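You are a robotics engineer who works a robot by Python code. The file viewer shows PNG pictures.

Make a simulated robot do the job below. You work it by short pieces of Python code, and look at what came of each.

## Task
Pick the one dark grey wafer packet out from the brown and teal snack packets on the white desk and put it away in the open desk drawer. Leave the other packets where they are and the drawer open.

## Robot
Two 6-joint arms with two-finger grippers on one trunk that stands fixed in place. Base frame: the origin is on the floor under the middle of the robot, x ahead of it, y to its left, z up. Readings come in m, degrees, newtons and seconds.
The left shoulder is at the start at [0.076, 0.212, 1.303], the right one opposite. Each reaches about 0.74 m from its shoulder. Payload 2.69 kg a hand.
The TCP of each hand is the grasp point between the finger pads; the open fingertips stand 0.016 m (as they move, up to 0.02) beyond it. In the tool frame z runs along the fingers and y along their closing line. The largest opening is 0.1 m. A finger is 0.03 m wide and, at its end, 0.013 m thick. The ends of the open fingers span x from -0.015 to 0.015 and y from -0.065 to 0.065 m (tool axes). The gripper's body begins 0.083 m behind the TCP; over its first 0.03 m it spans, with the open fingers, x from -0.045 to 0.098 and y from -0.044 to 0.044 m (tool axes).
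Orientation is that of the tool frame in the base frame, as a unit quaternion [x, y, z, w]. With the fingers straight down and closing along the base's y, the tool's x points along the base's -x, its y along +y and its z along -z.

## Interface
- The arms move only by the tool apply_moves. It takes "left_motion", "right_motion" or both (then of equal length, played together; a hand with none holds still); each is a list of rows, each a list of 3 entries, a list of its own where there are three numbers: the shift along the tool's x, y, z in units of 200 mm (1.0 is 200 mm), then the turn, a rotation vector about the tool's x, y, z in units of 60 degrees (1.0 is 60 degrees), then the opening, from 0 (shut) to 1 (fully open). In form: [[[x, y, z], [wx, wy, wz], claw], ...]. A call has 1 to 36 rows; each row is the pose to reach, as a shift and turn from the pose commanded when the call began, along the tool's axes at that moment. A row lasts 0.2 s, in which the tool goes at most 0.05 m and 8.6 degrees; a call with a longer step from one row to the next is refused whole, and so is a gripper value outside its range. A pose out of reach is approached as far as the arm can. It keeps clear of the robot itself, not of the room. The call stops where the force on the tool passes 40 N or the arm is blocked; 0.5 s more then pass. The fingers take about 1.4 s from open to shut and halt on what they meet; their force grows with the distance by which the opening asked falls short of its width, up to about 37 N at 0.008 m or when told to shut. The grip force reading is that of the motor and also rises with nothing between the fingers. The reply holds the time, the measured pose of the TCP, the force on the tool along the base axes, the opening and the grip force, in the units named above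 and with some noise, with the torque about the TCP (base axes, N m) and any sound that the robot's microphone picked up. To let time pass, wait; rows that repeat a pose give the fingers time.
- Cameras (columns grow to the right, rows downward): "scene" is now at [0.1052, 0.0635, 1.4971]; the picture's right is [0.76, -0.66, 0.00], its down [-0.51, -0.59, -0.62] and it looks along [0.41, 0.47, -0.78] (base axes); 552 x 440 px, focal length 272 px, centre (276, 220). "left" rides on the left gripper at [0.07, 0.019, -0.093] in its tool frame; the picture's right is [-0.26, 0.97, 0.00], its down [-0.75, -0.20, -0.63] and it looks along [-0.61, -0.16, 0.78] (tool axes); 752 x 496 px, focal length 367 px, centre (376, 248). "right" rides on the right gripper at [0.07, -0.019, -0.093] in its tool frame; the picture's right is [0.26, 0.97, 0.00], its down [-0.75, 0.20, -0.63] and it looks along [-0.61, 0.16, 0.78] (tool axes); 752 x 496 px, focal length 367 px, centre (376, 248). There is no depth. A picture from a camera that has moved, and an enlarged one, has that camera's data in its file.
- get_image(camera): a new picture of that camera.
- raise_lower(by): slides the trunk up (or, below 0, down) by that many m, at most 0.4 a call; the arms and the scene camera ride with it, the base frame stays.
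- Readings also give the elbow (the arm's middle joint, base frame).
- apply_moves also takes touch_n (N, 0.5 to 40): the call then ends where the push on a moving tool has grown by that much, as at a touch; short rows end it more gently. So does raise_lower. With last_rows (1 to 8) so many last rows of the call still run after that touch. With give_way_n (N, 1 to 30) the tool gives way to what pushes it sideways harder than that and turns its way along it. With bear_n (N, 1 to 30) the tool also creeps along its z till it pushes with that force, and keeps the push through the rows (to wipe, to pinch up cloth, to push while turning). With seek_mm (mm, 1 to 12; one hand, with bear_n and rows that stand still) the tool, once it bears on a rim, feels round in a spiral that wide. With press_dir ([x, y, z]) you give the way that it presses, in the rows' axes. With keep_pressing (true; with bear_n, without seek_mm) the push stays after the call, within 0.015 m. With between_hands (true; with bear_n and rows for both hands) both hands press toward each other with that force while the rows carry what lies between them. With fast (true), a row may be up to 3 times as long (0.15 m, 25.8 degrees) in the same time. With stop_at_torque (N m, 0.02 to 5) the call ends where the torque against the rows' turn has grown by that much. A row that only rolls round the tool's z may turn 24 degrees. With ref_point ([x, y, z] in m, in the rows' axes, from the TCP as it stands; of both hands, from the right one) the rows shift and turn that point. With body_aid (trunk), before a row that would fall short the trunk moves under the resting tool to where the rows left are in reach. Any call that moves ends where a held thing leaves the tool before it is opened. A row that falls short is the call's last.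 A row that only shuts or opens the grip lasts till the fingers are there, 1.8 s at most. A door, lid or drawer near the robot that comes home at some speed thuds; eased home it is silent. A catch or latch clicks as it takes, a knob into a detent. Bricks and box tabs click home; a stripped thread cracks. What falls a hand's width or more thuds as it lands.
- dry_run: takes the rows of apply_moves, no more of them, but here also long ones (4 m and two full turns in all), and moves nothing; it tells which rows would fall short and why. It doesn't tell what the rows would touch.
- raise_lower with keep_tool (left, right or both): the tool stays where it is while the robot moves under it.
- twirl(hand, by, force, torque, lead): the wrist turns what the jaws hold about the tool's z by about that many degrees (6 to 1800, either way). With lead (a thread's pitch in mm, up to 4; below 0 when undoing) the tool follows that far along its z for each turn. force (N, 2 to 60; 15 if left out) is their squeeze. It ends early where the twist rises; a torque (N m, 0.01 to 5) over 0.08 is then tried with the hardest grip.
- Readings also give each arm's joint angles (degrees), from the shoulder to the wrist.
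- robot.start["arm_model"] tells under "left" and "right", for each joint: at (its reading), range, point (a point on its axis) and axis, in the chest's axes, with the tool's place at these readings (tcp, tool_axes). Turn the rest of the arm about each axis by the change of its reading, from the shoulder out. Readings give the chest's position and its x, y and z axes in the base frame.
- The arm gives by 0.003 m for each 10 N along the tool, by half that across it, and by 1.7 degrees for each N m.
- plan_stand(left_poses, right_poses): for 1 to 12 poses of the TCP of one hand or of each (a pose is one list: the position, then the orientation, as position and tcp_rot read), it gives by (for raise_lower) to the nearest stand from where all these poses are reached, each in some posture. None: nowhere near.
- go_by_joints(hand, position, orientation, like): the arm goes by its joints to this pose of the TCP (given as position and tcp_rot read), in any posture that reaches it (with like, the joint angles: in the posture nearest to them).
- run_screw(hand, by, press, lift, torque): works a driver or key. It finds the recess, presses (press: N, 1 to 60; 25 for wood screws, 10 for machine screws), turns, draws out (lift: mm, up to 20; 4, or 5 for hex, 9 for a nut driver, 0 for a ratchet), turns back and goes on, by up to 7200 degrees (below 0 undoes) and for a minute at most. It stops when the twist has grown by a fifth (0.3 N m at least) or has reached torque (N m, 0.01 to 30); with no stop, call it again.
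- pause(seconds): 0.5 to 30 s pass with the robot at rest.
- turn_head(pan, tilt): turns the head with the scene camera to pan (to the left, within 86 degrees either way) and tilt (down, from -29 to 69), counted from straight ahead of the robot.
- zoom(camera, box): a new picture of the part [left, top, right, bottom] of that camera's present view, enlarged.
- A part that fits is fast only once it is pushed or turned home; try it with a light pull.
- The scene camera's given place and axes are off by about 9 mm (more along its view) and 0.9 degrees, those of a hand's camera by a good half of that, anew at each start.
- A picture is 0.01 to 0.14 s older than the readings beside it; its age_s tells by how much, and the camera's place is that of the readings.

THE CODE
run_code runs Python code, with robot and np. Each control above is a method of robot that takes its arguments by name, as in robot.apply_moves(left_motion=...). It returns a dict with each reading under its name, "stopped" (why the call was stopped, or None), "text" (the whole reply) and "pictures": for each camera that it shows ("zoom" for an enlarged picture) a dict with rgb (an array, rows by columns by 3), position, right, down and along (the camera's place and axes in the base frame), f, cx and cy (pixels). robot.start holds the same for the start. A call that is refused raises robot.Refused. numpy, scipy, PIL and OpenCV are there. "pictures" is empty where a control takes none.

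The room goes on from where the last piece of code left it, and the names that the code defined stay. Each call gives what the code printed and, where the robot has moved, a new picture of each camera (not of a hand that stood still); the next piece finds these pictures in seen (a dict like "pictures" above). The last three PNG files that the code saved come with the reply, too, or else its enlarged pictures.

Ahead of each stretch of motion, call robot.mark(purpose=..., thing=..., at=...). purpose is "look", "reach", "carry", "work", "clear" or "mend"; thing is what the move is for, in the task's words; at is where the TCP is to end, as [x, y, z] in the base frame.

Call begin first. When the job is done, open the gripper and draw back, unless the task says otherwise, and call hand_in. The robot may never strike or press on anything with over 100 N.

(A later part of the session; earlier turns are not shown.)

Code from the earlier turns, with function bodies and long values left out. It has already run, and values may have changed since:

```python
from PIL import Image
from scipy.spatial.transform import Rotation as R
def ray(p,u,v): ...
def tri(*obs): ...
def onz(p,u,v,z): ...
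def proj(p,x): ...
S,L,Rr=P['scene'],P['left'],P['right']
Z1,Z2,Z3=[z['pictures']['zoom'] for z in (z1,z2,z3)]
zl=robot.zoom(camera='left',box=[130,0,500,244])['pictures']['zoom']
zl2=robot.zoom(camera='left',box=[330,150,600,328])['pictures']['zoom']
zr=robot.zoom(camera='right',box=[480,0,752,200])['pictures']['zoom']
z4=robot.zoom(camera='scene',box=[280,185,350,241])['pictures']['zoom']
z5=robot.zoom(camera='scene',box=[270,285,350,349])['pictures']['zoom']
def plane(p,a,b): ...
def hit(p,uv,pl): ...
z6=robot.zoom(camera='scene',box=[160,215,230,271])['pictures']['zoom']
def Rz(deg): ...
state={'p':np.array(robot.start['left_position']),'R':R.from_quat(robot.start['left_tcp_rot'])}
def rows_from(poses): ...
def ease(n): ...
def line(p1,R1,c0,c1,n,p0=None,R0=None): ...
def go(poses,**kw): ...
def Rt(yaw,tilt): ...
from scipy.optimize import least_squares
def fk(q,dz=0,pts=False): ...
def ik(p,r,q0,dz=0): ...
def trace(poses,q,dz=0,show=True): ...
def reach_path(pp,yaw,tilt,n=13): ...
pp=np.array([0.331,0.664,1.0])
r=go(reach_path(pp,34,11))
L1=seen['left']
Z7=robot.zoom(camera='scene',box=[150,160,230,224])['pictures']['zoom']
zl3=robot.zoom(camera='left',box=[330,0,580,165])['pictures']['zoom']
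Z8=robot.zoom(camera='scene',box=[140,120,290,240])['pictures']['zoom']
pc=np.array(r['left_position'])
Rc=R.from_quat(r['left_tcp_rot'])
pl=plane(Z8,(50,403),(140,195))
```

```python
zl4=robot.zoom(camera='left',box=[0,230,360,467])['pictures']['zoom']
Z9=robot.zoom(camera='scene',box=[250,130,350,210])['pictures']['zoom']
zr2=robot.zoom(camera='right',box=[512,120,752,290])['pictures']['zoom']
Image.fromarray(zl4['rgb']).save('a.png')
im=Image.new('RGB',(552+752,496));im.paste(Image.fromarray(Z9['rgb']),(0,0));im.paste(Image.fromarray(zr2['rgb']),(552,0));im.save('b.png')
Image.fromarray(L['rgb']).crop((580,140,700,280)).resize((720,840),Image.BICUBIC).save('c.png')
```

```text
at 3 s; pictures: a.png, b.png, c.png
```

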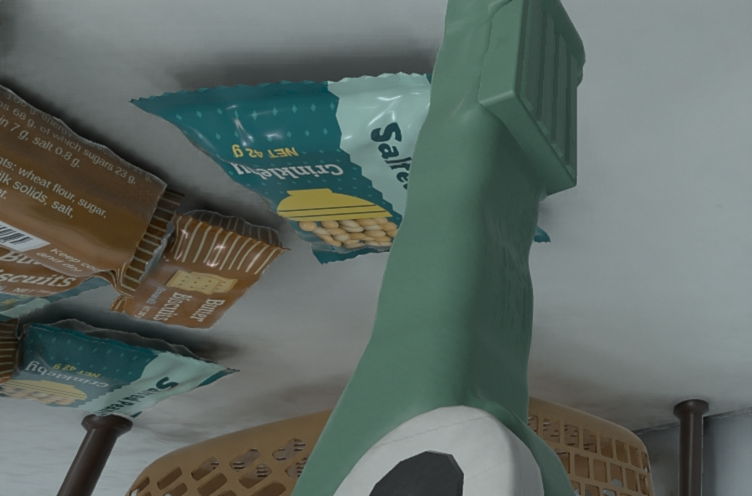

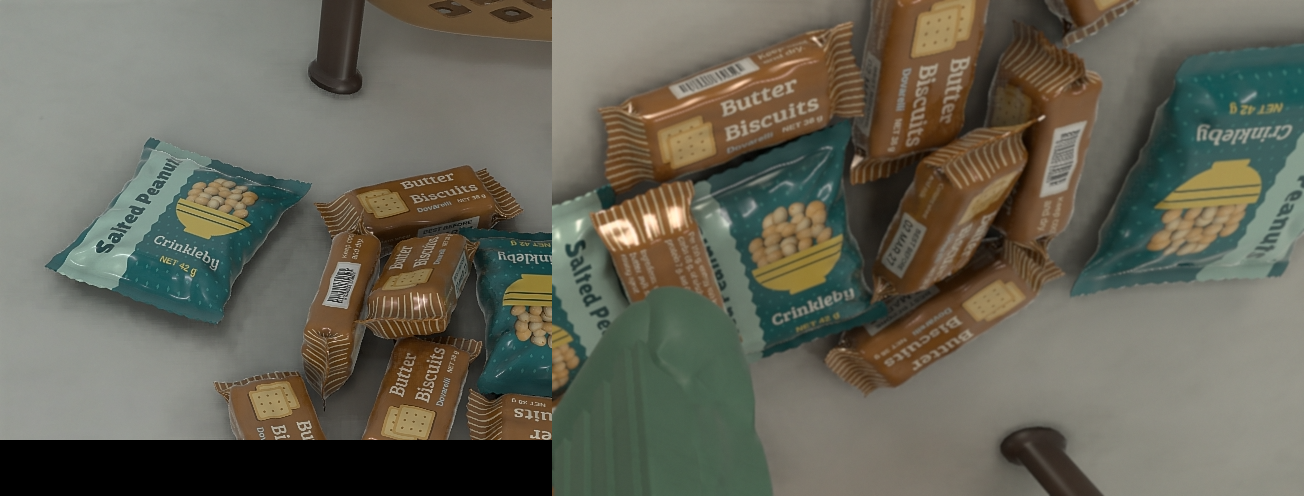

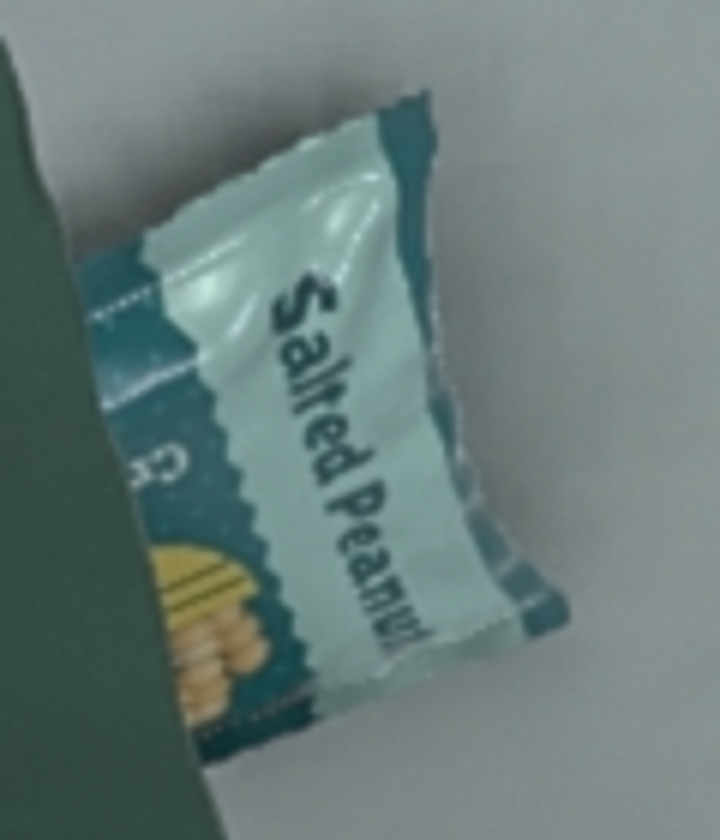

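```python
def cL(u,v): return (L,580+u/6,140+v/6)
# which camera / base view every picture belongs to
base={id(p):('S',S) for p in (S,Z1,Z2,Z3,z4,z5,z6,Z7,Z8,Z9)}
base.update({id(p):('L',L) for p in (L,zl,zl2)});base.update({id(p):('L',L1) for p in (L1,zl3,zl4)});base.update({id(p):('R',Rr) for p in (Rr,zr,zr2)})
F={
'tealA':[(Z9,46,267),cL(430,90)],
'tealB':[(Z9,221,324),(zl4,131,101)],
'tealC':[(Z9,312,184),(zl4,322,264),(zr2,518,295)],
'tealD':[(Z9,151,138),cL(570,622),(zl4,550,241)],
'tealS':[(Z9,105,247),cL(303,302),(zl4,386,133)],
'tealE':[(Z9,113,291),cL(140,238),(zl4,326,82)],
'bowl':[(Z9,179,200),cL(262,592),(zl4,391,214),(zr2,708,186)],
'C':[(Z9,159,241),cL(168,462),(zl4,336,169),(zr2,736,132)],
'foot1':[(Z9,335,76),(zl4,107,424),(zr2,480,444)],
'foot2':[(Z3,368,140),(Rr,466,334),(L,461,425)],
'b1':[(zl2,167,180),(zr,480,188),(z4,285,306)],
'b2':[(zl2,208,60),(zr,576,108),(z4,150,338)],
'b3':[(zl2,499,123),(zr,646,273),(Z9,214,383)],
'b4':[(zl2,165,246),(zr,389,257),(z4,386,290)],
'b5':[(zl2,263,193),(zr,490,238),(z4,258,247)],
'b6':[(zl2,403,172),(zr,598,268),(Z9,272,400)],
'bar':[(zl2,490,340),(zr,549,427),(Z9,343,286)],
'p1':[(z5,332,286),(zl,42,138)],'p2':[(z5,330,231),(zl,85,159)],
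'w1':[(Z7,365,161),(zl3,266,411)],'w2':[(Z7,267,136),(zl3,541,360)],'w3':[(Z7,284,169),(zl3,396,274)],'w4':[(Z7,262,165),(zl3,466,253)],'w5':[(Z7,305,164),(zl3,349,320)]}
def corr(p,E):
    c,b=base[id(p)];e=E[c];B=np.array([b['right'],b['down'],b['along']]).T
    Q=R.from_rotvec(B@e[3:]);q=dict(p)
    q['position']=np.array(p['position'])+B@e[:3]
    for k in ('right','down','along'): q[k]=Q.apply(p[k])
    return q
names=list(F)
def res(x):
    E={'S':x[:6],'L':x[6:12],'R':x[12:18]};out=[]
    for i,n in enumerate(names):
        X=x[18+3*i:21+3*i]
        for p,u,v in F[n]:
            a,b=proj(corr(p,E),X);out+= [(a-u)/p['f']/0.002,(b-v)/p['f']/0.002]
    for c,s in (('S',1),('L',.55),('R',.55)):
        out+=list(E[c][:3]/(s*np.array([.005,.005,.008])))+list(E[c][3:]/(s*np.radians(.55)))
    return np.array(out)
x0=np.r_[np.zeros(18),np.concatenate([tri(*F[n])[0] for n in names])]
s=least_squares(res,x0,loss='soft_l1');x=s.x
E={'S':x[:6],'L':x[6:12],'R':x[12:18]}
print({k:(v[:3].round(4),np.degrees(v[3:]).round(2)) for k,v in E.items()},np.abs(s.fun).max(),np.std(s.fun))
for i,n in enumerate(names): print(n,x[18+3*i:21+3*i].round(4))
c=lambda p:corr(p,E)
pl=plane(c(Z2),(423,115),(422,290));print('floor edge',hit(c(zl),(203,74),pl),hit(c(zl),(533,266),pl))
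pl=plane(c(Z2),(100,82),(550,103));print('desk edge',hit(c(zl),(725,0),pl),hit(c(zl),(390,494),pl))
pl=plane(c(Z8),(50,403),(140,195));print('left edge',hit(c(L1),(615,0),pl),hit(c(L1),(607,280),pl))
```

```text
{'S': (array([-0.0062, -0.0045,  0.006 ]), array([ 0.29, -0.22,  0.83])), 'L': (array([-0.0005,  0.0008, -0.003 ]), array([0.03, 0.42, 0.13])), 'R': (array([-0.0009, -0.0022,  0.0006]), array([ 0.06,  0.15, -0.15]))} 30.776407901478585 3.7642397281060056
tealA [0.4842 0.5965 0.9095]
tealB [0.526  0.4947 0.9105]
tealC [0.6491 0.5441 0.9113]
tealD [0.608  0.6451 0.9083]
tealS [0.5133 0.5784 0.9182]
tealE [0.5012 0.5569 0.908 ]
bowl [0.5717 0.5791 0.9207]
C [0.5398 0.5607 0.9202]
foot1 [0.6656 0.4839 0.9806]
foot2 [1.0144 0.3639 0.8906]
b1 [0.4816 0.3462 0.9171]
b2 [0.4416 0.3703 0.91  ]
b3 [0.4951 0.4671 0.9062]
b4 [0.5232 0.3359 0.9008]
b5 [0.5027 0.3779 0.9055]
b6 [0.4984 0.4293 0.9193]
bar [0.5727 0.4525 0.9377]
p1 [0.3041 0.1649 0.8625]
p2 [0.317  0.1779 0.8617]
w1 [0.3424 0.6964 0.9079]
w2 [0.316  0.7343 0.9143]
w3 [0.3065 0.6986 0.9246]
w4 [0.3002 0.7063 0.9256]
w5 [0.3152 0.6955 0.9243]
floor edge [0.3061 0.2131 0.7702] [0.4546 0.3608 0.7697]
desk edge [0.3251 0.4591 0.8946] [0.5033 0.2638 0.91  ]
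left edge [0.2594 0.763  0.8868] [0.445  0.9487 0.8857]
at 3 s; pictures: none, as the robot has not moved
```

```python
print(proj(zl4,[0.7522,0.6154,0.8965]),proj(zl4,[1.014,0.364,0.89]))
F['foot1']=[(Z9,335,76),(zr2,480,444)]
x0=np.r_[np.zeros(18),np.concatenate([tri(*F[n])[0] for n in names])]
s=least_squares(res,x0,loss='soft_l1',x_scale='jac');x=s.x
E={'S':x[:6],'L':x[6:12],'R':x[12:18]}
print({k:(v[:3].round(4),np.degrees(v[3:]).round(2)) for k,v in E.items()},np.abs(s.fun).max(),np.std(s.fun))
k=0
for i,n in enumerate(names):
    m=2*len(F[n]);print(n,x[18+3*i:21+3*i].round(4),s.fun[k:k+m].round(1));k+=m
pl=plane(c(Z2),(423,115),(422,290));print('floor edge',hit(c(zl),(203,74),pl),hit(c(zl),(533,266),pl))
pl=plane(c(Z2),(100,82),(550,103));print('desk edge',hit(c(zl),(725,0),pl),hit(c(zl),(390,494),pl))
pl=plane(c(Z8),(50,403),(140,195));print('left edge',hit(c(L1),(615,0),pl),hit(c(L1),(607,280),pl))
```

```text
(np.float64(478.6620395761135), np.float64(321.65960969157805)) (np.float64(118.88779331335866), np.float64(413.2565866327167))
{'S': (array([-0.008 , -0.0045,  0.0066]), array([ 0.3 , -0.11,  0.72])), 'L': (array([-0.0002, -0.    , -0.0023]), array([-0.02,  0.49,  0.12])), 'R': (array([-0.0016, -0.0014, -0.0006]), array([ 0.06,  0.11, -0.17]))} 4.21224094954741 0.5966370795147715
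tealA [0.4842 0.5972 0.9089] [ 0.1 -0.1 -0.  -0.1]
tealB [0.526  0.4956 0.9095] [-0.  0.  0.  0.]
tealC [0.6498 0.545  0.9103] [ 0.8 -0.3 -0.  -0.2  0.3  0. ]
tealD [0.6081 0.646  0.9075] [-0.   0.1  0.3  0.3 -0.2 -0.4]
tealS [0.5133 0.5792 0.9173] [-0.1  0.4 -0.  -0.   0.   0.1]
tealE [0.5013 0.5577 0.9071] [ 0.3 -0.2  0.1 -0.1 -0.  -0.1]
bowl [0.5718 0.5799 0.9198] [ 0.2 -0.2 -0.9 -1.1  0.1  0.1  0.5  4.2]
C [0.5399 0.5615 0.9193] [ 0.3 -0.3  0.6  0.4 -0.  -0.1 -0.4 -1.9]
foot1 [0.7592 0.6304 0.8894] [-0. -0. -0. -0.]
foot2 [1.0182 0.3652 0.8888] [ 0.7  0.6  0.3 -0.2  0.4  0.2]
b1 [0.4819 0.3469 0.9161] [ 0.4  0.4 -0.3 -0.8 -0.1 -0.3]
b2 [0.4418 0.371  0.9091] [ 0.2  0.2 -0.1 -0.4  0.1 -0.1]
b3 [0.4954 0.4679 0.9053] [-0.1 -0.2  0.2  0.3  0.2  0.2]
b4 [0.5238 0.3366 0.8996] [ 0.1  0.4 -0.4 -0.5 -0.9 -0.4]
b5 [0.5031 0.3788 0.9045] [-1.3 -1.2  0.1  1.8 -0.3 -1.2]
b6 [0.4987 0.4301 0.9184] [-0.2  0.2  0.1  0.4 -0.8  0.9]
bar [0.5733 0.4534 0.9367] [ 0.1  0.5 -0.2 -0.2 -1.   0.5]
p1 [0.3046 0.1655 0.8613] [ 0.2 -0.1  0.  -0.1]
p2 [0.3174 0.1785 0.8605] [ 0.1 -0.   0.  -0. ]
w1 [0.3423 0.697  0.9069] [-0.1  0.2 -0.   0. ]
w2 [0.316  0.7351 0.9131] [ 0.1 -0.1  0.  -0. ]
w3 [0.3064 0.6992 0.9236] [-0.1  0.1 -0.   0. ]
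w4 [0.3002 0.707  0.9245] [-0.1  0.1 -0.   0. ]
w5 [0.3151 0.696  0.9233] [-0.1  0.1 -0.   0. ]
floor edge [0.3066 0.2135 0.7684] [0.4554 0.3615 0.7677]
desk edge [0.3253 0.4597 0.8937] [0.503  0.2649 0.9098]
left edge [0.2594 0.7646 0.8844] [0.4481 0.955  0.8817]
at 3 s; pictures: none, as the robot has not moved
```

```python
cs=np.array([onz(c(Z7),u,v,0.908) for u,v in [(150,310),(257,338),(365,161),(267,136)]]);print(cs,cs.mean(0))
d=(cs[2]+cs[3]-cs[0]-cs[1])/2;print(np.linalg.norm(d),np.degrees(np.arctan2(d[1],d[0])))
sd=np.array([onz(c(zl3),u,v,0.917) for u,v in [(203,0),(270,340),(531,0),(527,295)]]);print(sd)
n=np.array([-np.sin(np.radians(34)),np.cos(np.radians(34)),0]);print(sd@n,cs.mean(0)@n)
a_=np.array([.707,.707,0]);b_=np.array([-.707,.707,0])
for nm,X in [('desk edge',onz(c(Z2),100,82,.89)),('desk edge',onz(c(Z2),425,98,.89)),('front inner',onz(c(Z2),255,285,.84)),('front inner',onz(c(Z2),425,294,.84)),('floor left',onz(c(z6),210,180,.768)),('floor right',onz(c(Z2),423,115,.768))]:
    print(nm,X,round(X@a_,3),round(X@b_,3))
g=np.array([0.281,0.684,0.914]);G=Rt(34,12)
path=line(g,G,.85,.85,7)
trace(path,r['left_joint angles'])
print(robot.dry_run(left_motion=rows_from(path))['text'])
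```

```text
[[0.2254 0.6787 0.908 ]
 [0.2512 0.6343 0.908 ]
 [0.3422 0.6961 0.908 ]
 [0.3175 0.7407 0.908 ]] [0.284075 0.68745  0.908   ]
0.11051249929306643 34.0639335379091
[[0.2848 0.6605 0.917 ]
 [0.3247 0.6882 0.917 ]
 [0.2713 0.7006 0.917 ]
 [0.3055 0.7237 0.917 ]]
[0.38832118 0.38897372 0.42911469 0.42914106] 0.411069155199511
desk edge [0.1922 0.5971 0.89  ] 0.558 0.286
desk edge [0.4364 0.3503 0.89  ] 0.556 -0.061
front inner [0.1919 0.3273 0.84  ] 0.367 0.096
front inner [0.3056 0.2147 0.84  ] 0.368 -0.064
floor left [0.2209 0.6586 0.768 ] 0.622 0.309
floor right [0.4834 0.3894 0.768 ] 0.617 -0.066
1 [0.329 0.665 0.996] [  1.  73.   0.  70.  71. -75.  16.] 0.0 elbow [0.1  0.49 1.22]
2 [0.322 0.668 0.984] [  0.  72.   0.  69.  71. -73.  15.] 0.0 elbow [0.1  0.49 1.21]
3 [0.312 0.672 0.967] [ -1.  71.   0.  67.  70. -71.  13.] 0.0 elbow [0.09 0.48 1.21]
4 [0.3   0.676 0.947] [ -2.  69.   0.  64.  69. -68.  10.] 0.0 elbow [0.09 0.48 1.2 ]
5 [0.29 0.68 0.93] [ -2.  67.   0.  61.  69. -66.   7.] 0.0 elbow [0.09 0.48 1.19]
6 [0.283 0.683 0.918] [ -1.  66.   0.  59.  69. -65.   5.] 0.0 elbow [0.09 0.48 1.18]
7 [0.281 0.684 0.914] [ -1.  65.   0.  58.  69. -64.   4.] 0.0 elbow [0.09 0.47 1.18]
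every row is in reach
at 3 s; pictures: scene
```

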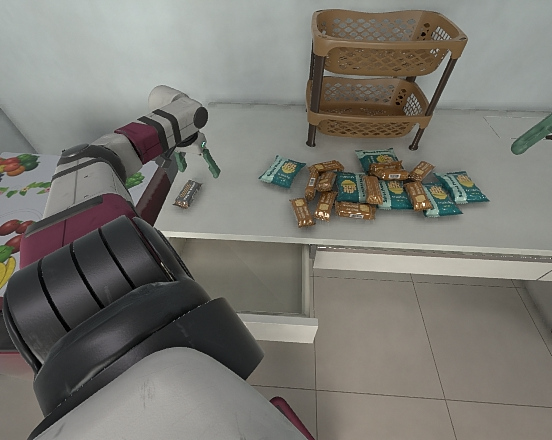

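```python
Z10=robot.zoom(camera='scene',box=[150,160,230,224])['pictures']['zoom']
zl5=robot.zoom(camera='left',box=[330,0,580,165])['pictures']['zoom']
```

```text
at 3 s; pictures: 028_zoom.png, 029_zoom.png
```

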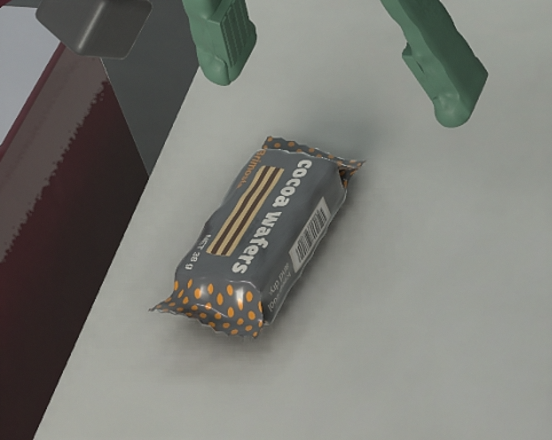

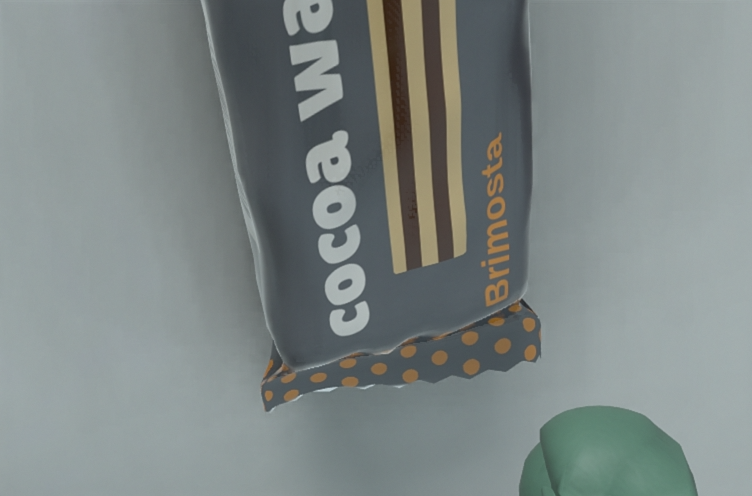

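```python
g=np.array([0.284,0.685,0.916]);G=Rt(34,11)
p0=state['p'];ctrl=np.array([0.277,0.682,0.985])
path=[((1-s)**2*p0+2*s*(1-s)*ctrl+s*s*g,G,0.85) for s in ease(8)]
robot.mark(purpose='reach',thing='dark grey wafer packet',at=g.tolist())
r=go(path)
```

```text
clock: 5.9
left_position: [0.2855, 0.6835, 0.9195]
left_tcp_rot: [-0.288, 0.953, 0.028, 0.093]
left_ft_force: [0.4, -1.9, 8.0]
left_torque: [-0.08, 0.02, -0.01]
left_grip_width: 0.0844
left_grip_force: 1.2
left_joint angles: [1.1, 65.1, 0.0, 55.5, 68.1, -66.0, 2.4]
left_elbow: [0.1048, 0.4715, 1.1806]
right_position: [0.5256, 0.0295, 1.2925]
right_tcp_rot: [0.001, 1.0, 0.001, 0.0]
right_ft_force: [0.4, -0.3, -0.4]
right_torque: [0.01, -0.01, 0.01]
right_grip_width: 0.1001
right_grip_force: 0.0
right_joint angles: [109.4, 3.4, 0.0, 12.7, -156.3, 115.5, -155.4]
right_elbow: [0.3424, -0.1057, 1.4205]
left joints allow a turn about the tool's z of: [170.0, -170.0]
trunk travel left (down, up): [-0.86, 0.08]
chest position: [-0.0007, -0.0022, 1.3011]
chest axes: [[1.0, -0.0003, 0.0004], [0.0003, 1.0, 0.0016], [-0.0004, -0.0016, 1.0]]
head pan, tilt: [49.0, 51.3]
at 6 s; pictures: scene, left
```

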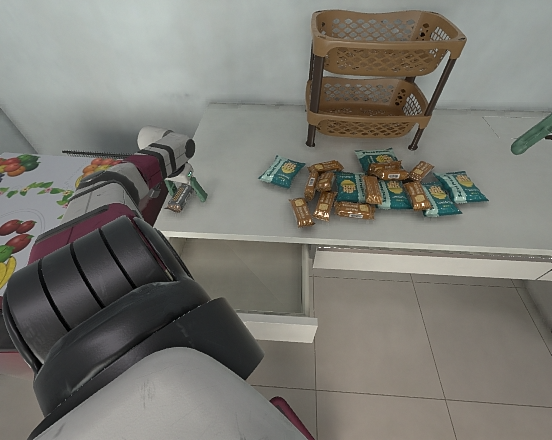

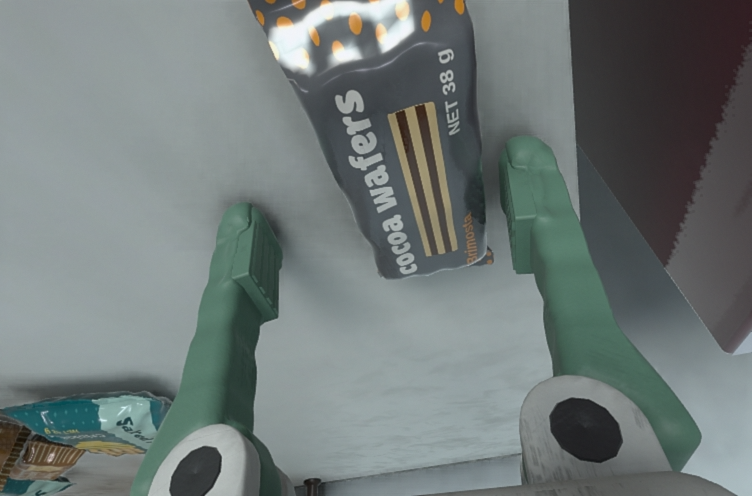

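```python
L2=seen['left'];base[id(L2)]=('L',L2)
Z11=robot.zoom(camera='scene',box=[150,160,230,224])['pictures']['zoom']
Z12=robot.zoom(camera='scene',box=[40,110,210,245])['pictures']['zoom']
for a,b in [((430,256),(396,274)),((458,249),(466,253)),((406,270),(349,320)),((493,263),(541,360))]:
    print(tri((c(L2),*a),(c(zl3),*b)))
pc=np.array(r['left_position']);Rc=R.from_quat(r['left_tcp_rot'])
for uv in [(280,70),(330,170),(380,272),(472,30),(483,150),(486,255)]:
    X=onz(c(L2),*uv,0.92);print(uv,X,Rc.inv().apply(X-pc).round(4))
```

```text
(array([0.3175, 0.7184, 0.8919]), [0.0046, 0.0046])
(array([0.3101, 0.7289, 0.8914]), [0.0049, 0.0049])
(array([0.3273, 0.7118, 0.8944]), [0.003, 0.003])
(array([0.3282, 0.7627, 0.8793]), [0.0055, 0.0055])
(280, 70) [0.2388 0.6457 0.92  ] [ 0.0586 -0.0056 -0.0121]
(330, 170) [0.2609 0.6618 0.92  ] [ 0.0318 -0.0044 -0.0068]
(380, 272) [0.3002 0.6901 0.92  ] [-0.0157 -0.0026  0.0026]
(472, 30) [0.2194 0.6803 0.92  ] [ 0.0556  0.0339 -0.0115]
(483, 150) [0.2433 0.6979 0.92  ] [ 0.0266  0.0354 -0.0057]
(486, 255) [0.2811 0.7229 0.92  ] [-0.0179  0.0352  0.003 ]
at 6 s; pictures: 032_zoom.png, 033_zoom.png
```

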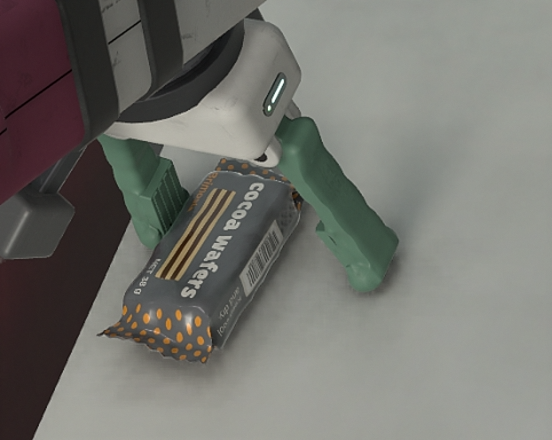

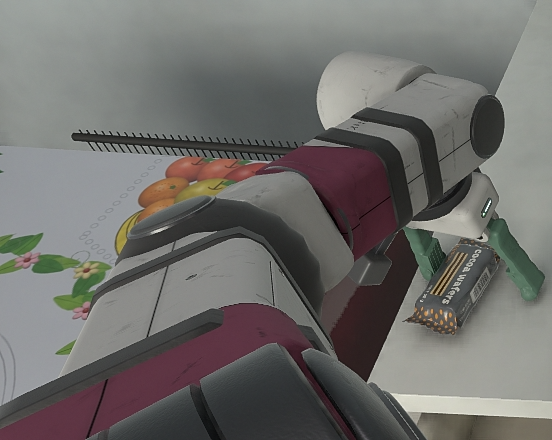

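```python
print(r['stopped'])
state['p'],state['R']=g.copy(),G
g2=np.array([0.261,0.686,0.9235])
path=[(g+(g2-g)*np.array([s,s,min(1,s*4)]),G,cl) for s,cl in [(0.2,0.8),(0.7,0.68),(1,0.55),(1,0.355),(1,0.355)]]
robot.mark(purpose='reach',thing='dark grey wafer packet',at=g2.tolist())
r=go(path)
Z13=robot.zoom(camera='scene',box=[140,160,220,224])['pictures']['zoom']
```

```text
None
clock: 8.0
left_position: [0.2614, 0.6833, 0.9231]
left_tcp_rot: [-0.291, 0.952, 0.027, 0.09]
left_ft_force: [-0.3, 0.5, 0.4]
left_mean force: [0.42, 0.12, 0.2]
left_torque: [-0.02, 0.0, 0.01]
left_grip_width: 0.0356
left_grip_force: 1.5
left_joint angles: [-6.9, 68.6, 0.0, 62.0, 73.0, -63.4, 5.3]
left_elbow: [0.0749, 0.4801, 1.1932]
right_position: [0.5256, 0.0313, 1.2917]
right_tcp_rot: [0.001, 1.0, 0.0, 0.0]
right_ft_force: [0.7, -0.3, -0.3]
right_mean force: [0.11, 0.01, 0.1]
right_torque: [-0.04, -0.01, 0.0]
right_grip_width: 0.1001
right_grip_force: 0.0
right_joint angles: [109.4, 3.4, 0.0, 12.8, -156.3, 115.5, -155.4]
right_elbow: [0.3424, -0.1057, 1.4205]
left joints allow a turn about the tool's z of: [170.0, -160.0]
trunk travel left (down, up): [-0.86, 0.08]
chest position: [-0.0006, 0.0006, 1.3015]
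chest axes: [[1.0, -0.0002, 0.0], [0.0002, 1.0, -0.0002], [0.0, 0.0002, 1.0]]
head pan, tilt: [49.0, 51.3]
at 8 s; pictures: scene, left, 035_zoom.png
```

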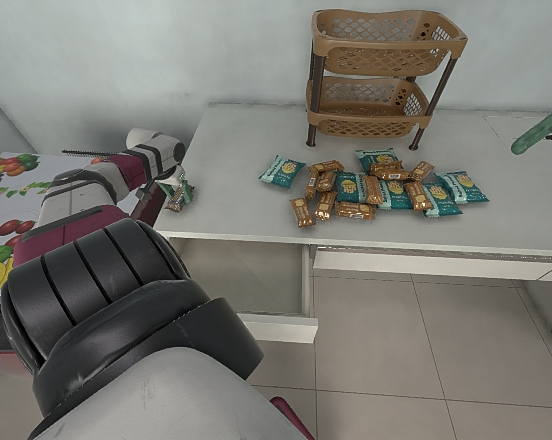

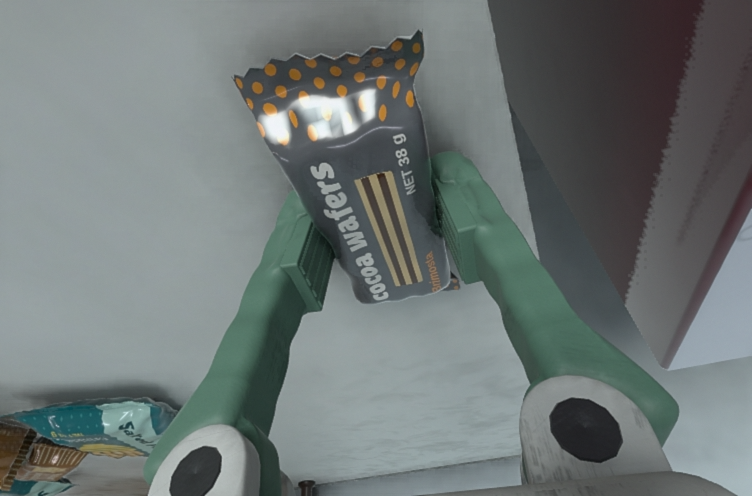

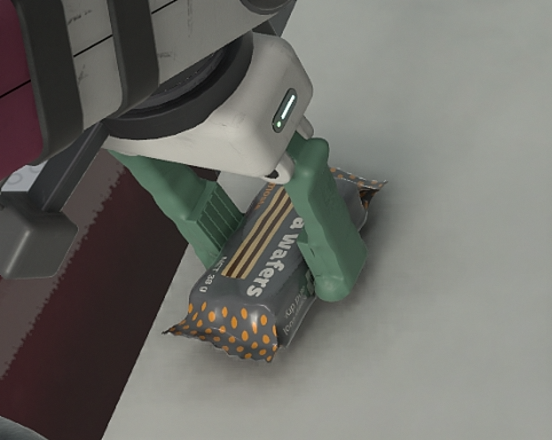

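```python
state['p'],state['R']=g2.copy(),G
r=go([(g2,G,0.29)])
```

```text
clock: 9.0
left_position: [0.2614, 0.6834, 0.9229]
left_tcp_rot: [-0.291, 0.952, 0.027, 0.09]
left_ft_force: [0.5, -1.0, 0.8]
left_mean force: [0.03, -0.3, 0.28]
left_torque: [0.01, 0.01, -0.02]
left_grip_width: 0.0291
left_grip_force: 4.7
left_joint angles: [-6.8, 68.5, 0.0, 61.9, 73.0, -63.4, 5.2]
left_elbow: [0.0758, 0.4789, 1.1945]
right_position: [0.5256, 0.0316, 1.2917]
right_tcp_rot: [0.0, 1.0, 0.0, 0.0]
right_ft_force: [-0.3, -0.2, -0.3]
right_mean force: [0.02, 0.13, -0.3]
right_torque: [-0.02, -0.01, -0.02]
right_grip_width: 0.1001
right_grip_force: 0.0
right_joint angles: [109.4, 3.4, 0.0, 12.7, -156.3, 115.5, -155.4]
right_elbow: [0.3424, -0.1057, 1.4205]
left joints allow a turn about the tool's z of: [170.0, -160.0]
trunk travel left (down, up): [-0.86, 0.08]
chest position: [-0.0006, 0.0006, 1.3015]
chest axes: [[1.0, 0.0, -0.0001], [0.0, 1.0, -0.0001], [0.0001, 0.0001, 1.0]]
head pan, tilt: [49.0, 51.3]
at 9 s; pictures: scene, left
```

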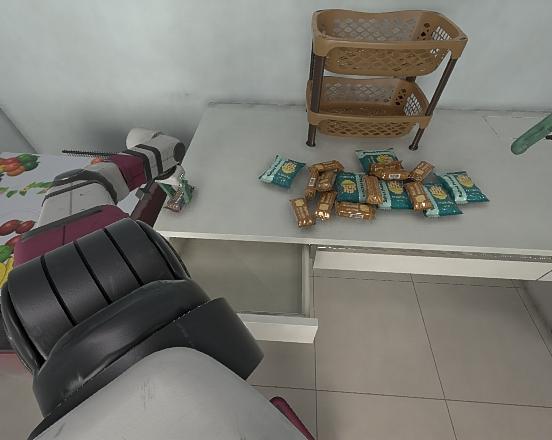

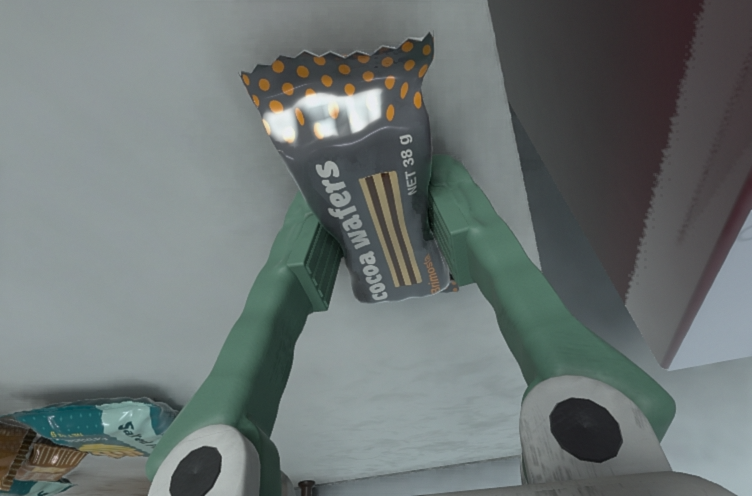

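```python
over=np.array([0.238,0.408,0.92])
c1=g2+[0,0,0.10];c2=over+[0.01,0.01,0.08]
def sm(t): t=np.clip(t,0,1);return t*t*(3-2*t)
N=18;carry=[]
for i,s in enumerate(ease(N)):
    t=(i+1)/N
    p=(1-s)**3*g2+3*s*(1-s)**2*c1+3*s*s*(1-s)*c2+s**3*over
    w=sm((t-0.15)/0.85)
    carry.append((p,Rt(34-79*w,11-5*np.sin(np.pi*min(1,s*0.85))),0.29))
trace(carry+line([0.238,0.408,0.77],Rt(-45,11),.29,.29,4,over,carry[-1][1]),r['left_joint angles'])
print(max(np.degrees((a[1].inv()*b[1]).magnitude()) for a,b in zip(carry,carry[1:])),max(np.linalg.norm(a[0]-b[0]) for a,b in zip(carry,carry[1:])))
print(robot.dry_run(left_motion=rows_from(carry+line([0.238,0.408,0.77],Rt(-45,11),.29,.29,6,over,carry[-1][1])))['text'])
```

```text
1 [0.261 0.686 0.926] [ -7.  69.   0.  62.  73. -64.   5.] 0.0 elbow [0.07 0.48 1.2 ]
2 [0.261 0.685 0.932] [ -8.  70.   0.  64.  74. -64.   6.] 0.0 elbow [0.07 0.48 1.2 ]
3 [0.261 0.683 0.942] [-10.  72.   0.  66.  76. -64.   8.] 0.0 elbow [0.07 0.49 1.21]
4 [0.26  0.676 0.954] [-13.  75.   0.  71.  79. -64.  10.] 0.0 elbow [0.06 0.49 1.22]
5 [0.26  0.663 0.966] [-17.  79.   0.  77.  82. -63.  11.] 0.0 elbow [0.05 0.5  1.24]
6 [0.259 0.644 0.976] [-23.  84.   0.  84.  86. -60.  12.] 0.0 elbow [0.04 0.5  1.27]
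7 [0.257 0.618 0.984] [-31.  90.   0.  93.  89. -53.  13.] 0.0 elbow [0.04 0.5  1.3 ]
8 [0.255 0.586 0.989] [-41.  99.   0. 102.  92. -43.  14.] 0.0 elbow [0.05 0.5  1.34]
9 [0.253 0.551 0.989] [-54. 112.   0. 109.  95. -27.  16.] 0.0027 elbow [0.09 0.49 1.39]
10 [0.251 0.515 0.986] [-52. 109.   0. 117.  81. -30.  22.] 0.0062 elbow [0.08 0.49 1.38]
11 [0.248 0.483 0.978] [-53. 106.   0. 123.  68. -32.  26.] 0.0027 elbow [0.07 0.49 1.37]
12 [0.246 0.456 0.968] [-66. 116.   0. 125.  47. -18.  43.] 0.0004 elbow [0.11 0.48 1.39]
13 [0.244 0.435 0.957] [-66. 115.   0. 128.  43. -19.  39.] 0.0128 elbow [0.1  0.48 1.39]
14 [0.242 0.421 0.946] [-66. 114.   0. 129.  43. -20.  33.] 0.0249 elbow [0.1  0.49 1.39]
15 [0.24  0.413 0.935] [-66. 113.   0. 130.  44. -19.  26.] 0.0352 elbow [0.09 0.49 1.38]
16 [0.239 0.41  0.927] [-66. 112.   0. 130.  45. -19.  19.] 0.043 elbow [0.09 0.49 1.38]
17 [0.238 0.408 0.922] [-66. 112.   0. 130.  46. -19.  15.] 0.0477 elbow [0.08 0.49 1.38]
18 [0.238 0.408 0.92 ] [-66. 111.   0. 130.  47. -19.  13.] 0.0493 elbow [0.08 0.49 1.38]
19 [0.238 0.408 0.898] [-66. 108.   0. 130.  49. -18.   8.] 0.0696 elbow [0.07 0.49 1.37]
20 [0.238 0.408 0.845] [-25.  40.   0. 114.  44. -77. -38.] 0.0 elbow [-0.03  0.39  1.1 ]
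21 [0.238 0.408 0.792] [-22.  32.   0. 102.  40. -72. -47.] 0.0 elbow [-0.01  0.36  1.07]
22 [0.238 0.408 0.77 ] [-20.  30.   0.  96.  39. -69. -51.] 0.0 elbow [-0.01  0.35  1.06]
7.732046628781717 0.0356059048893015
left hand would fall short: row 9, 10, 11 (row 9: the arm can't take that pose from this posture; short by 0.006 m and 1.0 degrees; another posture of the arm reaches the last pose; with body_aid the robot looks for a place from which the rows are in reach)
at 9 s; pictures: scene
```

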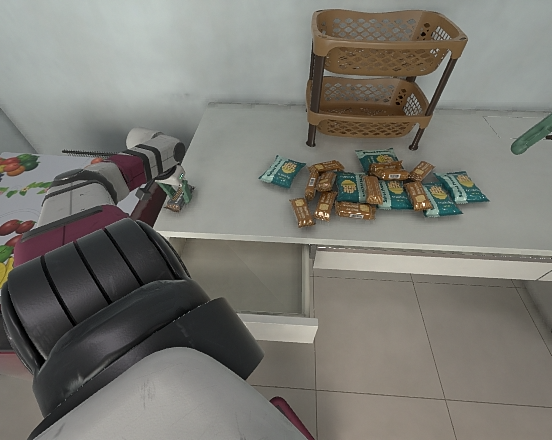

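```python
over=np.array([0.238,0.408,0.91])
c1=g2+[0,0,0.075];c2=over+[0.025,0.02,0.06]
N=18;carry=[]
for i,s in enumerate(ease(N)):
    t=(i+1)/N
    p=(1-s)**3*g2+3*s*(1-s)**2*c1+3*s*s*(1-s)*c2+s**3*over
    w=sm((t-0.15)/0.85)
    carry.append((p,Rt(34-79*w,11-9*sm((t-.1)/.4)+6*sm((t-.6)/.4)),0.29))
trace(carry+line([0.238,0.408,0.77],Rt(-45,11),.29,.29,4,over,carry[-1][1]),r['left_joint angles'])
print(max(np.degrees((a[1].inv()*b[1]).magnitude()) for a,b in zip(carry,carry[1:])),max(np.linalg.norm(a[0]-b[0]) for a,b in zip(carry,carry[1:])))
print(robot.dry_run(left_motion=rows_from(carry+line([0.238,0.408,0.77],Rt(-45,11),.29,.29,6,over,carry[-1][1])))['text'])
```

```text
1 [0.261 0.686 0.925] [ -7.  69.   0.  62.  73. -63.   5.] 0.0 elbow [0.07 0.48 1.2 ]
2 [0.261 0.685 0.93 ] [ -8.  70.   0.  64.  74. -63.   6.] 0.0 elbow [0.07 0.48 1.2 ]
3 [0.261 0.683 0.937] [ -9.  71.   0.  66.  75. -64.   8.] 0.0 elbow [0.07 0.49 1.21]
4 [0.261 0.676 0.946] [-10.  73.   0.  68.  77. -66.   8.] 0.0 elbow [0.06 0.49 1.22]
5 [0.261 0.664 0.954] [-13.  75.   0.  73.  79. -67.   8.] 0.0 elbow [0.06 0.49 1.23]
6 [0.261 0.645 0.961] [-16.  78.   0.  79.  81. -67.   9.] 0.0 elbow [0.05 0.49 1.24]
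7 [0.261 0.62  0.966] [-20.  80.   0.  87.  82. -67.  10.] 0.0 elbow [0.04 0.5  1.25]
8 [0.26  0.589 0.969] [-25.  83.   0.  96.  82. -65.  11.] 0.0 elbow [0.04 0.5  1.27]
9 [0.259 0.554 0.967] [-29.  85.   0. 105.  79. -62.  13.] 0.0 elbow [0.03 0.5  1.28]
10 [0.257 0.52  0.963] [-31.  84.   0. 113.  74. -63.  13.] 0.0 elbow [0.03 0.5  1.27]
11 [0.255 0.487 0.956] [-30.  79.   0. 120.  68. -67.  12.] 0.0 elbow [0.02 0.49 1.25]
12 [0.252 0.46  0.948] [-29.  72.   0. 124.  62. -73.   7.] 0.0 elbow [0.01 0.48 1.22]
13 [0.249 0.439 0.939] [-28.  66.   0. 127.  57. -78.   0.] 0.0 elbow [-0.    0.47  1.19]
14 [0.246 0.424 0.93 ] [-28.  60.   0. 129.  53. -80.  -7.] 0.0 elbow [-0.01  0.46  1.17]
15 [0.243 0.415 0.922] [-28.  57.   0. 129.  52. -81. -14.] 0.0 elbow [-0.02  0.45  1.16]
16 [0.24  0.41  0.915] [-29.  55.   0. 128.  51. -80. -19.] 0.0 elbow [-0.02  0.44  1.15]
17 [0.239 0.408 0.911] [-29.  55.   0. 128.  51. -79. -23.] 0.0 elbow [-0.03  0.44  1.15]
18 [0.238 0.408 0.91 ] [-29.  55.   0. 128.  51. -78. -24.] 0.0 elbow [-0.03  0.44  1.15]
19 [0.238 0.408 0.889] [-28.  49.   0. 124.  48. -79. -29.] 0.0 elbow [-0.03  0.42  1.13]
20 [0.238 0.408 0.84 ] [-25.  39.   0. 113.  43. -77. -39.] 0.0 elbow [-0.03  0.39  1.09]
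21 [0.238 0.408 0.791] [-21.  32.   0. 101.  39. -72. -47.] 0.0 elbow [-0.01  0.36  1.07]
22 [0.238 0.408 0.77 ] [-20.  30.   0.  96.  39. -69. -51.] 0.0 elbow [-0.01  0.35  1.06]
7.731103638887823 0.03509872880794596
every row is in reach
at 9 s; pictures: scene
```

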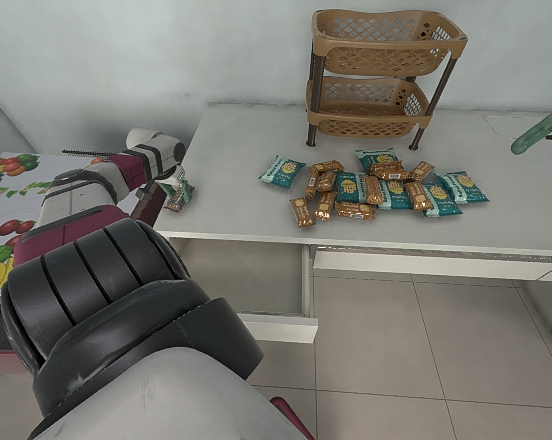

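```python
robot.mark(purpose='carry',thing='dark grey wafer packet',at=[0.238,0.408,0.80])
r=go(carry)
```

```text
clock: 12.9
left_position: [0.2366, 0.4078, 0.91]
left_tcp_rot: [0.382, 0.922, -0.026, 0.065]
left_ft_force: [-0.8, -0.1, -0.3]
left_torque: [0.0, 0.0, -0.01]
left_grip_width: 0.0291
left_grip_force: 4.9
left_joint angles: [-29.7, 54.7, 0.0, 127.8, 51.1, -77.8, -24.0]
left_elbow: [-0.0308, 0.4398, 1.1531]
right_position: [0.5257, 0.0317, 1.2917]
right_tcp_rot: [0.001, 1.0, 0.0, 0.0]
right_ft_force: [-0.3, 0.6, 0.0]
right_torque: [0.0, 0.02, 0.02]
right_grip_width: 0.1001
right_grip_force: 0.1
right_joint angles: [109.4, 3.4, 0.0, 12.7, -156.3, 115.5, -155.4]
right_elbow: [0.3424, -0.1057, 1.4205]
left joints allow a turn about the tool's z of: [140.0, -190.0]
trunk travel left (down, up): [-0.86, 0.08]
chest position: [-0.0006, 0.0008, 1.3015]
chest axes: [[1.0, 0.0, -0.0001], [0.0, 1.0, -0.0003], [0.0001, 0.0003, 1.0]]
head pan, tilt: [49.0, 51.3]
at 13 s; pictures: scene, left
```

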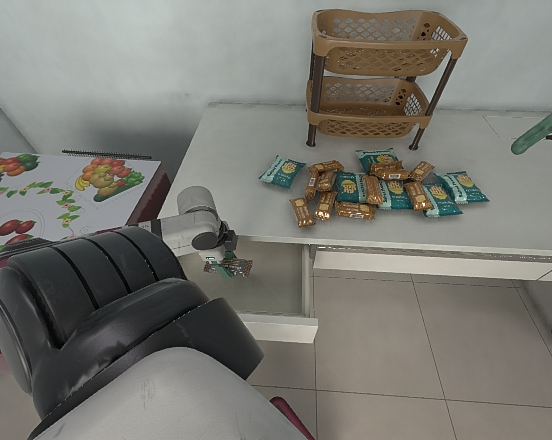

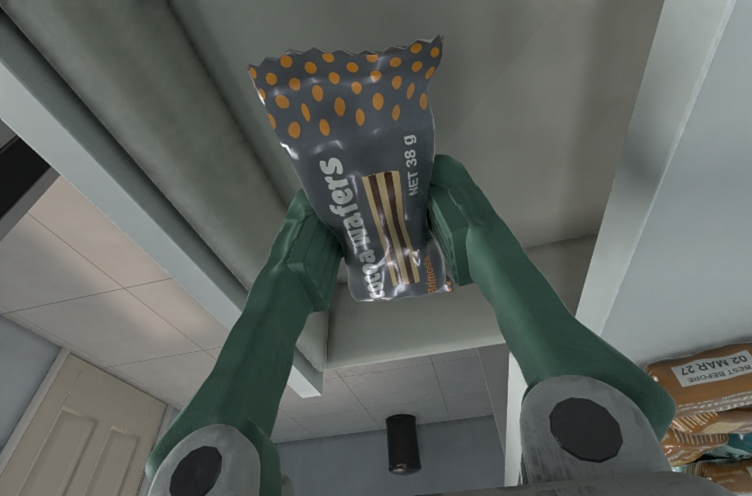

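```python
L3=seen['left'];base[id(L3)]=('L',L3)
def ab(X): return (round(X@a_,3),round(X@b_,3),round(X[2],3))
pl=plane(c(zl),(203,74),(533,266));print('floor right',[ab(hit(c(L3),uv,pl)) for uv in [(526,248),(596,234)]])
pl=plane(c(Z2),(423,115),(422,290));print('floor right (scene)',[ab(hit(c(L3),uv,pl)) for uv in [(526,248),(596,234)]])
pl=plane(c(L3),(168,0),(290,200));print('floor corner',ab(hit(c(zl),(203,74),pl)))
pl=plane(c(zl),(725,0),(390,494));print('desk edge',[ab(hit(c(L3),uv,pl)) for uv in [(733,0),(603,330)]])
print('panel',tri((c(L3),322,395),(c(zl),85,159),(c(z5),330,231)))
print('panel inner edge',[ab(onz(c(L3),*uv,.862)) for uv in [(0,62),(243,305)]])
print('floor front',[ab(onz(c(L3),*uv,.77)) for uv in [(168,0),(290,200)]])
Z14=robot.zoom(camera='scene',box=[160,170,330,330])
```

```text
floor right [(np.float64(0.554), np.float64(-0.064), np.float64(0.776)), (np.float64(0.613), np.float64(-0.064), np.float64(0.775))]
floor right (scene) [(np.float64(0.554), np.float64(-0.066), np.float64(0.774)), (np.float64(0.614), np.float64(-0.066), np.float64(0.774))]
floor corner (np.float64(0.36), np.float64(-0.077), np.float64(0.733))
desk edge [(np.float64(0.557), np.float64(0.159), np.float64(0.893)), (np.float64(0.551), np.float64(0.01), np.float64(0.9))]
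panel (array([0.3173, 0.1792, 0.8646]), [0.0019, 0.0014, 0.0018])
panel inner edge [(np.float64(0.348), np.float64(0.19), np.float64(0.862)), (np.float64(0.353), np.float64(0.041), np.float64(0.862))]
floor front [(np.float64(0.369), np.float64(0.181), np.float64(0.77)), (np.float64(0.373), np.float64(0.043), np.float64(0.77))]
at 13 s; pictures: 045_zoom.png
```

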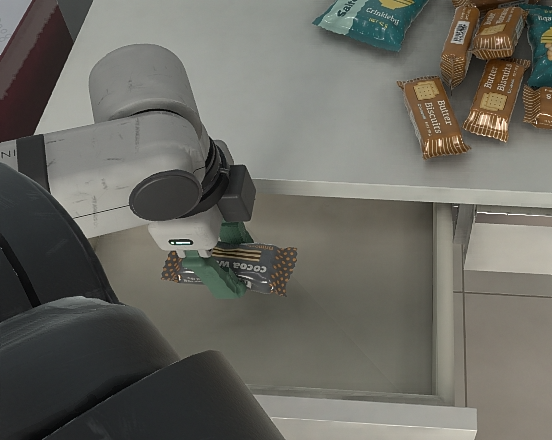

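```python
D=Rt(-45,11)
robot.mark(purpose='carry',thing='dark grey wafer packet',at=[0.239,0.409,0.798])
r=go(line([0.239,0.409,0.818],D,.29,.29,6))
if r['stopped'] is None and abs(r['left_ft_force'][2])<2.5:
    r=go([(np.array([0.239,0.409,z]),D,.29) for z in np.arange(0.815,0.778,-0.003)],touch_n=2.0)
```

```text
clock: 14.7
left_position: [0.2392, 0.4099, 0.8184]
left_tcp_rot: [0.38, 0.92, -0.037, 0.086]
left_ft_force: [0.6, -0.7, 0.0]
left_torque: [0.01, 0.02, 0.0]
left_grip_width: 0.0291
left_grip_force: 5.9
left_joint angles: [-23.5, 36.1, 0.0, 107.8, 42.2, -74.2, -42.9]
left_elbow: [-0.019, 0.3794, 1.0823]
right_position: [0.5257, 0.0316, 1.2917]
right_tcp_rot: [0.001, 1.0, 0.0, 0.0]
right_ft_force: [0.4, 0.2, 0.5]
right_torque: [-0.02, 0.02, -0.03]
right_grip_width: 0.1001
right_grip_force: 0.0
right_joint angles: [109.5, 3.4, 0.0, 12.6, -156.3, 115.4, -155.4]
right_elbow: [0.3424, -0.1057, 1.4205]
left joints allow a turn about the tool's z of: [120.0, -210.0]
trunk travel left (down, up): [-0.86, 0.08]
chest position: [-0.0006, 0.0007, 1.3015]
chest axes: [[1.0, 0.0, -0.0001], [0.0, 1.0, -0.0002], [0.0001, 0.0002, 1.0]]
head pan, tilt: [49.0, 51.3]
clock: 16.8
left_position: [0.2381, 0.4088, 0.7986]
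left_tcp_rot: [0.379, 0.92, -0.039, 0.09]
left_ft_force: [0.6, 0.0, 0.9]
left_torque: [-0.01, 0.0, 0.03]
left_grip_width: 0.0289
left_grip_force: 4.3
left_joint angles: [-22.3, 33.5, 0.0, 103.1, 41.1, -71.9, -46.2]
left_elbow: [-0.0177, 0.3676, 1.0722]
right_position: [0.5259, 0.0318, 1.2915]
right_tcp_rot: [0.001, 1.0, 0.0, 0.0]
right_ft_force: [0.2, 0.0, 0.7]
right_torque: [0.01, 0.01, 0.0]
right_grip_width: 0.1001
right_grip_force: 0.0
right_joint angles: [109.4, 3.4, 0.0, 12.6, -156.3, 115.5, -155.4]
right_elbow: [0.3424, -0.1057, 1.4205]
left joints allow a turn about the tool's z of: [120.0, -210.0]
trunk travel left (down, up): [-0.86, 0.08]
chest position: [-0.0003, 0.0009, 1.3015]
chest axes: [[1.0, 0.0, -0.0003], [0.0, 1.0, -0.0004], [0.0003, 0.0004, 1.0]]
head pan, tilt: [49.0, 51.3]
stopped in row 8 (left hand): the force on the tool changed by as much as was asked; the commanded pose now lies on the row's line, as far along as the tool got
at 17 s; pictures: scene, left
```

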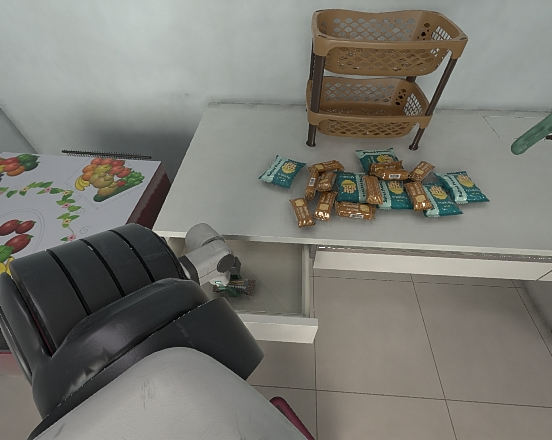

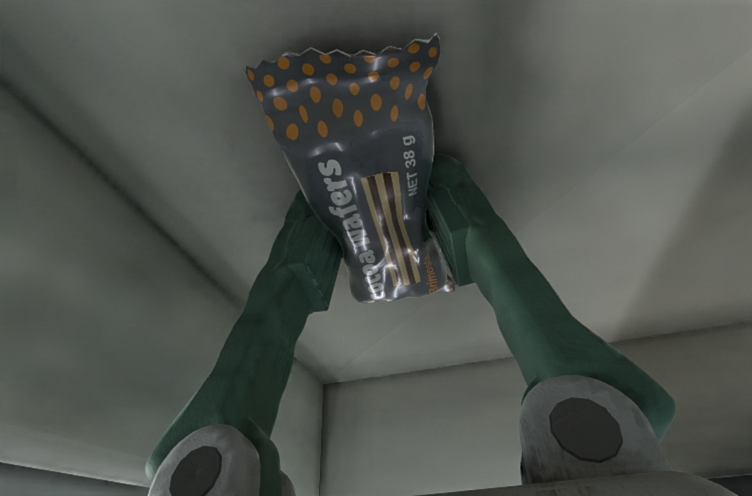

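```python
p0,R0=state['p'].copy(),state['R']
end=np.array([0.275,0.425,0.99]);ctrl=p0+[0,0,0.14]
rv=(R0.inv()*Rt(-45,0)).as_rotvec()
out=[(p0,R0,0.7)]+[((1-s)**2*p0+2*s*(1-s)*ctrl+s*s*end,R0*R.from_rotvec(rv*s),0.7) for s in ease(10)]
trace(out,r['left_joint angles'])
print([round(float(p@a_),3) for p,_,_ in out])
t=robot.dry_run(left_motion=rows_from(out))['text'];print(t)
if 'every row is in reach' in t:
    robot.mark(purpose='clear',thing='dark grey wafer packet',at=end.tolist())
    r=go(out)
    robot.zoom(camera='scene',box=[160,200,330,345])
    robot.zoom(camera='scene',box=[240,120,500,250])
```

```text
1 [0.238 0.409 0.799] [-22.  34.   0. 103.  41. -72. -46.] 0.0 elbow [-0.02  0.37  1.07]
2 [0.238 0.409 0.805] [-23.  34.   0. 105.  41. -73. -45.] 0.0 elbow [-0.02  0.37  1.08]
3 [0.238 0.409 0.825] [-24.  37.   0. 109.  42. -75. -42.] 0.0 elbow [-0.02  0.38  1.08]
4 [0.24  0.409 0.853] [-25.  41.   0. 116.  44. -79. -36.] 0.0 elbow [-0.02  0.4   1.1 ]
5 [0.243 0.411 0.885] [-26.  47.   0. 122.  47. -82. -30.] 0.0 elbow [-0.02  0.42  1.12]
6 [0.247 0.413 0.916] [-26.  55.   0. 127.  52. -83. -23.] 0.0 elbow [-0.01  0.44  1.15]
7 [0.254 0.416 0.944] [-25.  62.   0. 131.  57. -83. -17.] 0.0 elbow [-0.    0.47  1.18]
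8 [0.261 0.419 0.965] [-24.  69.   0. 132.  61. -83. -13.] 0.0 elbow [0.01 0.48 1.2 ]
9 [0.268 0.422 0.979] [-22.  72.   0. 132.  64. -84. -11.] 0.0 elbow [0.03 0.49 1.22]
10 [0.273 0.424 0.987] [-21.  74.   0. 132.  66. -85. -11.] 0.0 elbow [0.03 0.49 1.22]
11 [0.275 0.425 0.99 ] [-20.  74.   0. 132.  67. -85. -10.] 0.0 elbow [0.04 0.49 1.23]
[0.457, 0.457, 0.458, 0.459, 0.462, 0.467, 0.473, 0.481, 0.488, 0.493, 0.495]
every row is in reach
clock: 20.4
left_position: [0.2753, 0.4232, 0.9905]
left_tcp_rot: [0.384, 0.923, 0.001, -0.001]
left_ft_force: [0.5, -1.0, -0.3]
left_torque: [0.03, -0.02, 0.02]
left_grip_width: 0.0703
left_grip_force: 0.0
left_joint angles: [-19.6, 73.9, 0.0, 132.4, 66.3, -86.1, -10.4]
left_elbow: [0.0352, 0.4873, 1.2211]
right_position: [0.5257, 0.0316, 1.2917]
right_tcp_rot: [0.0, 1.0, 0.0, 0.0]
right_ft_force: [0.2, -0.7, -0.2]
right_torque: [-0.02, 0.01, -0.02]
right_grip_width: 0.1001
right_grip_force: 0.1
right_joint angles: [109.5, 3.4, 0.0, 12.6, -156.3, 115.4, -155.4]
right_elbow: [0.3424, -0.1057, 1.4205]
left joints allow a turn about the tool's z of: [160.0, -180.0]
trunk travel left (down, up): [-0.86, 0.08]
chest position: [-0.0006, 0.0006, 1.3015]
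chest axes: [[1.0, 0.0, -0.0001], [0.0, 1.0, -0.0002], [0.0001, 0.0002, 1.0]]
head pan, tilt: [49.0, 51.3]
at 20 s; pictures: scene, left, 051_zoom.png, 052_zoom.png
```

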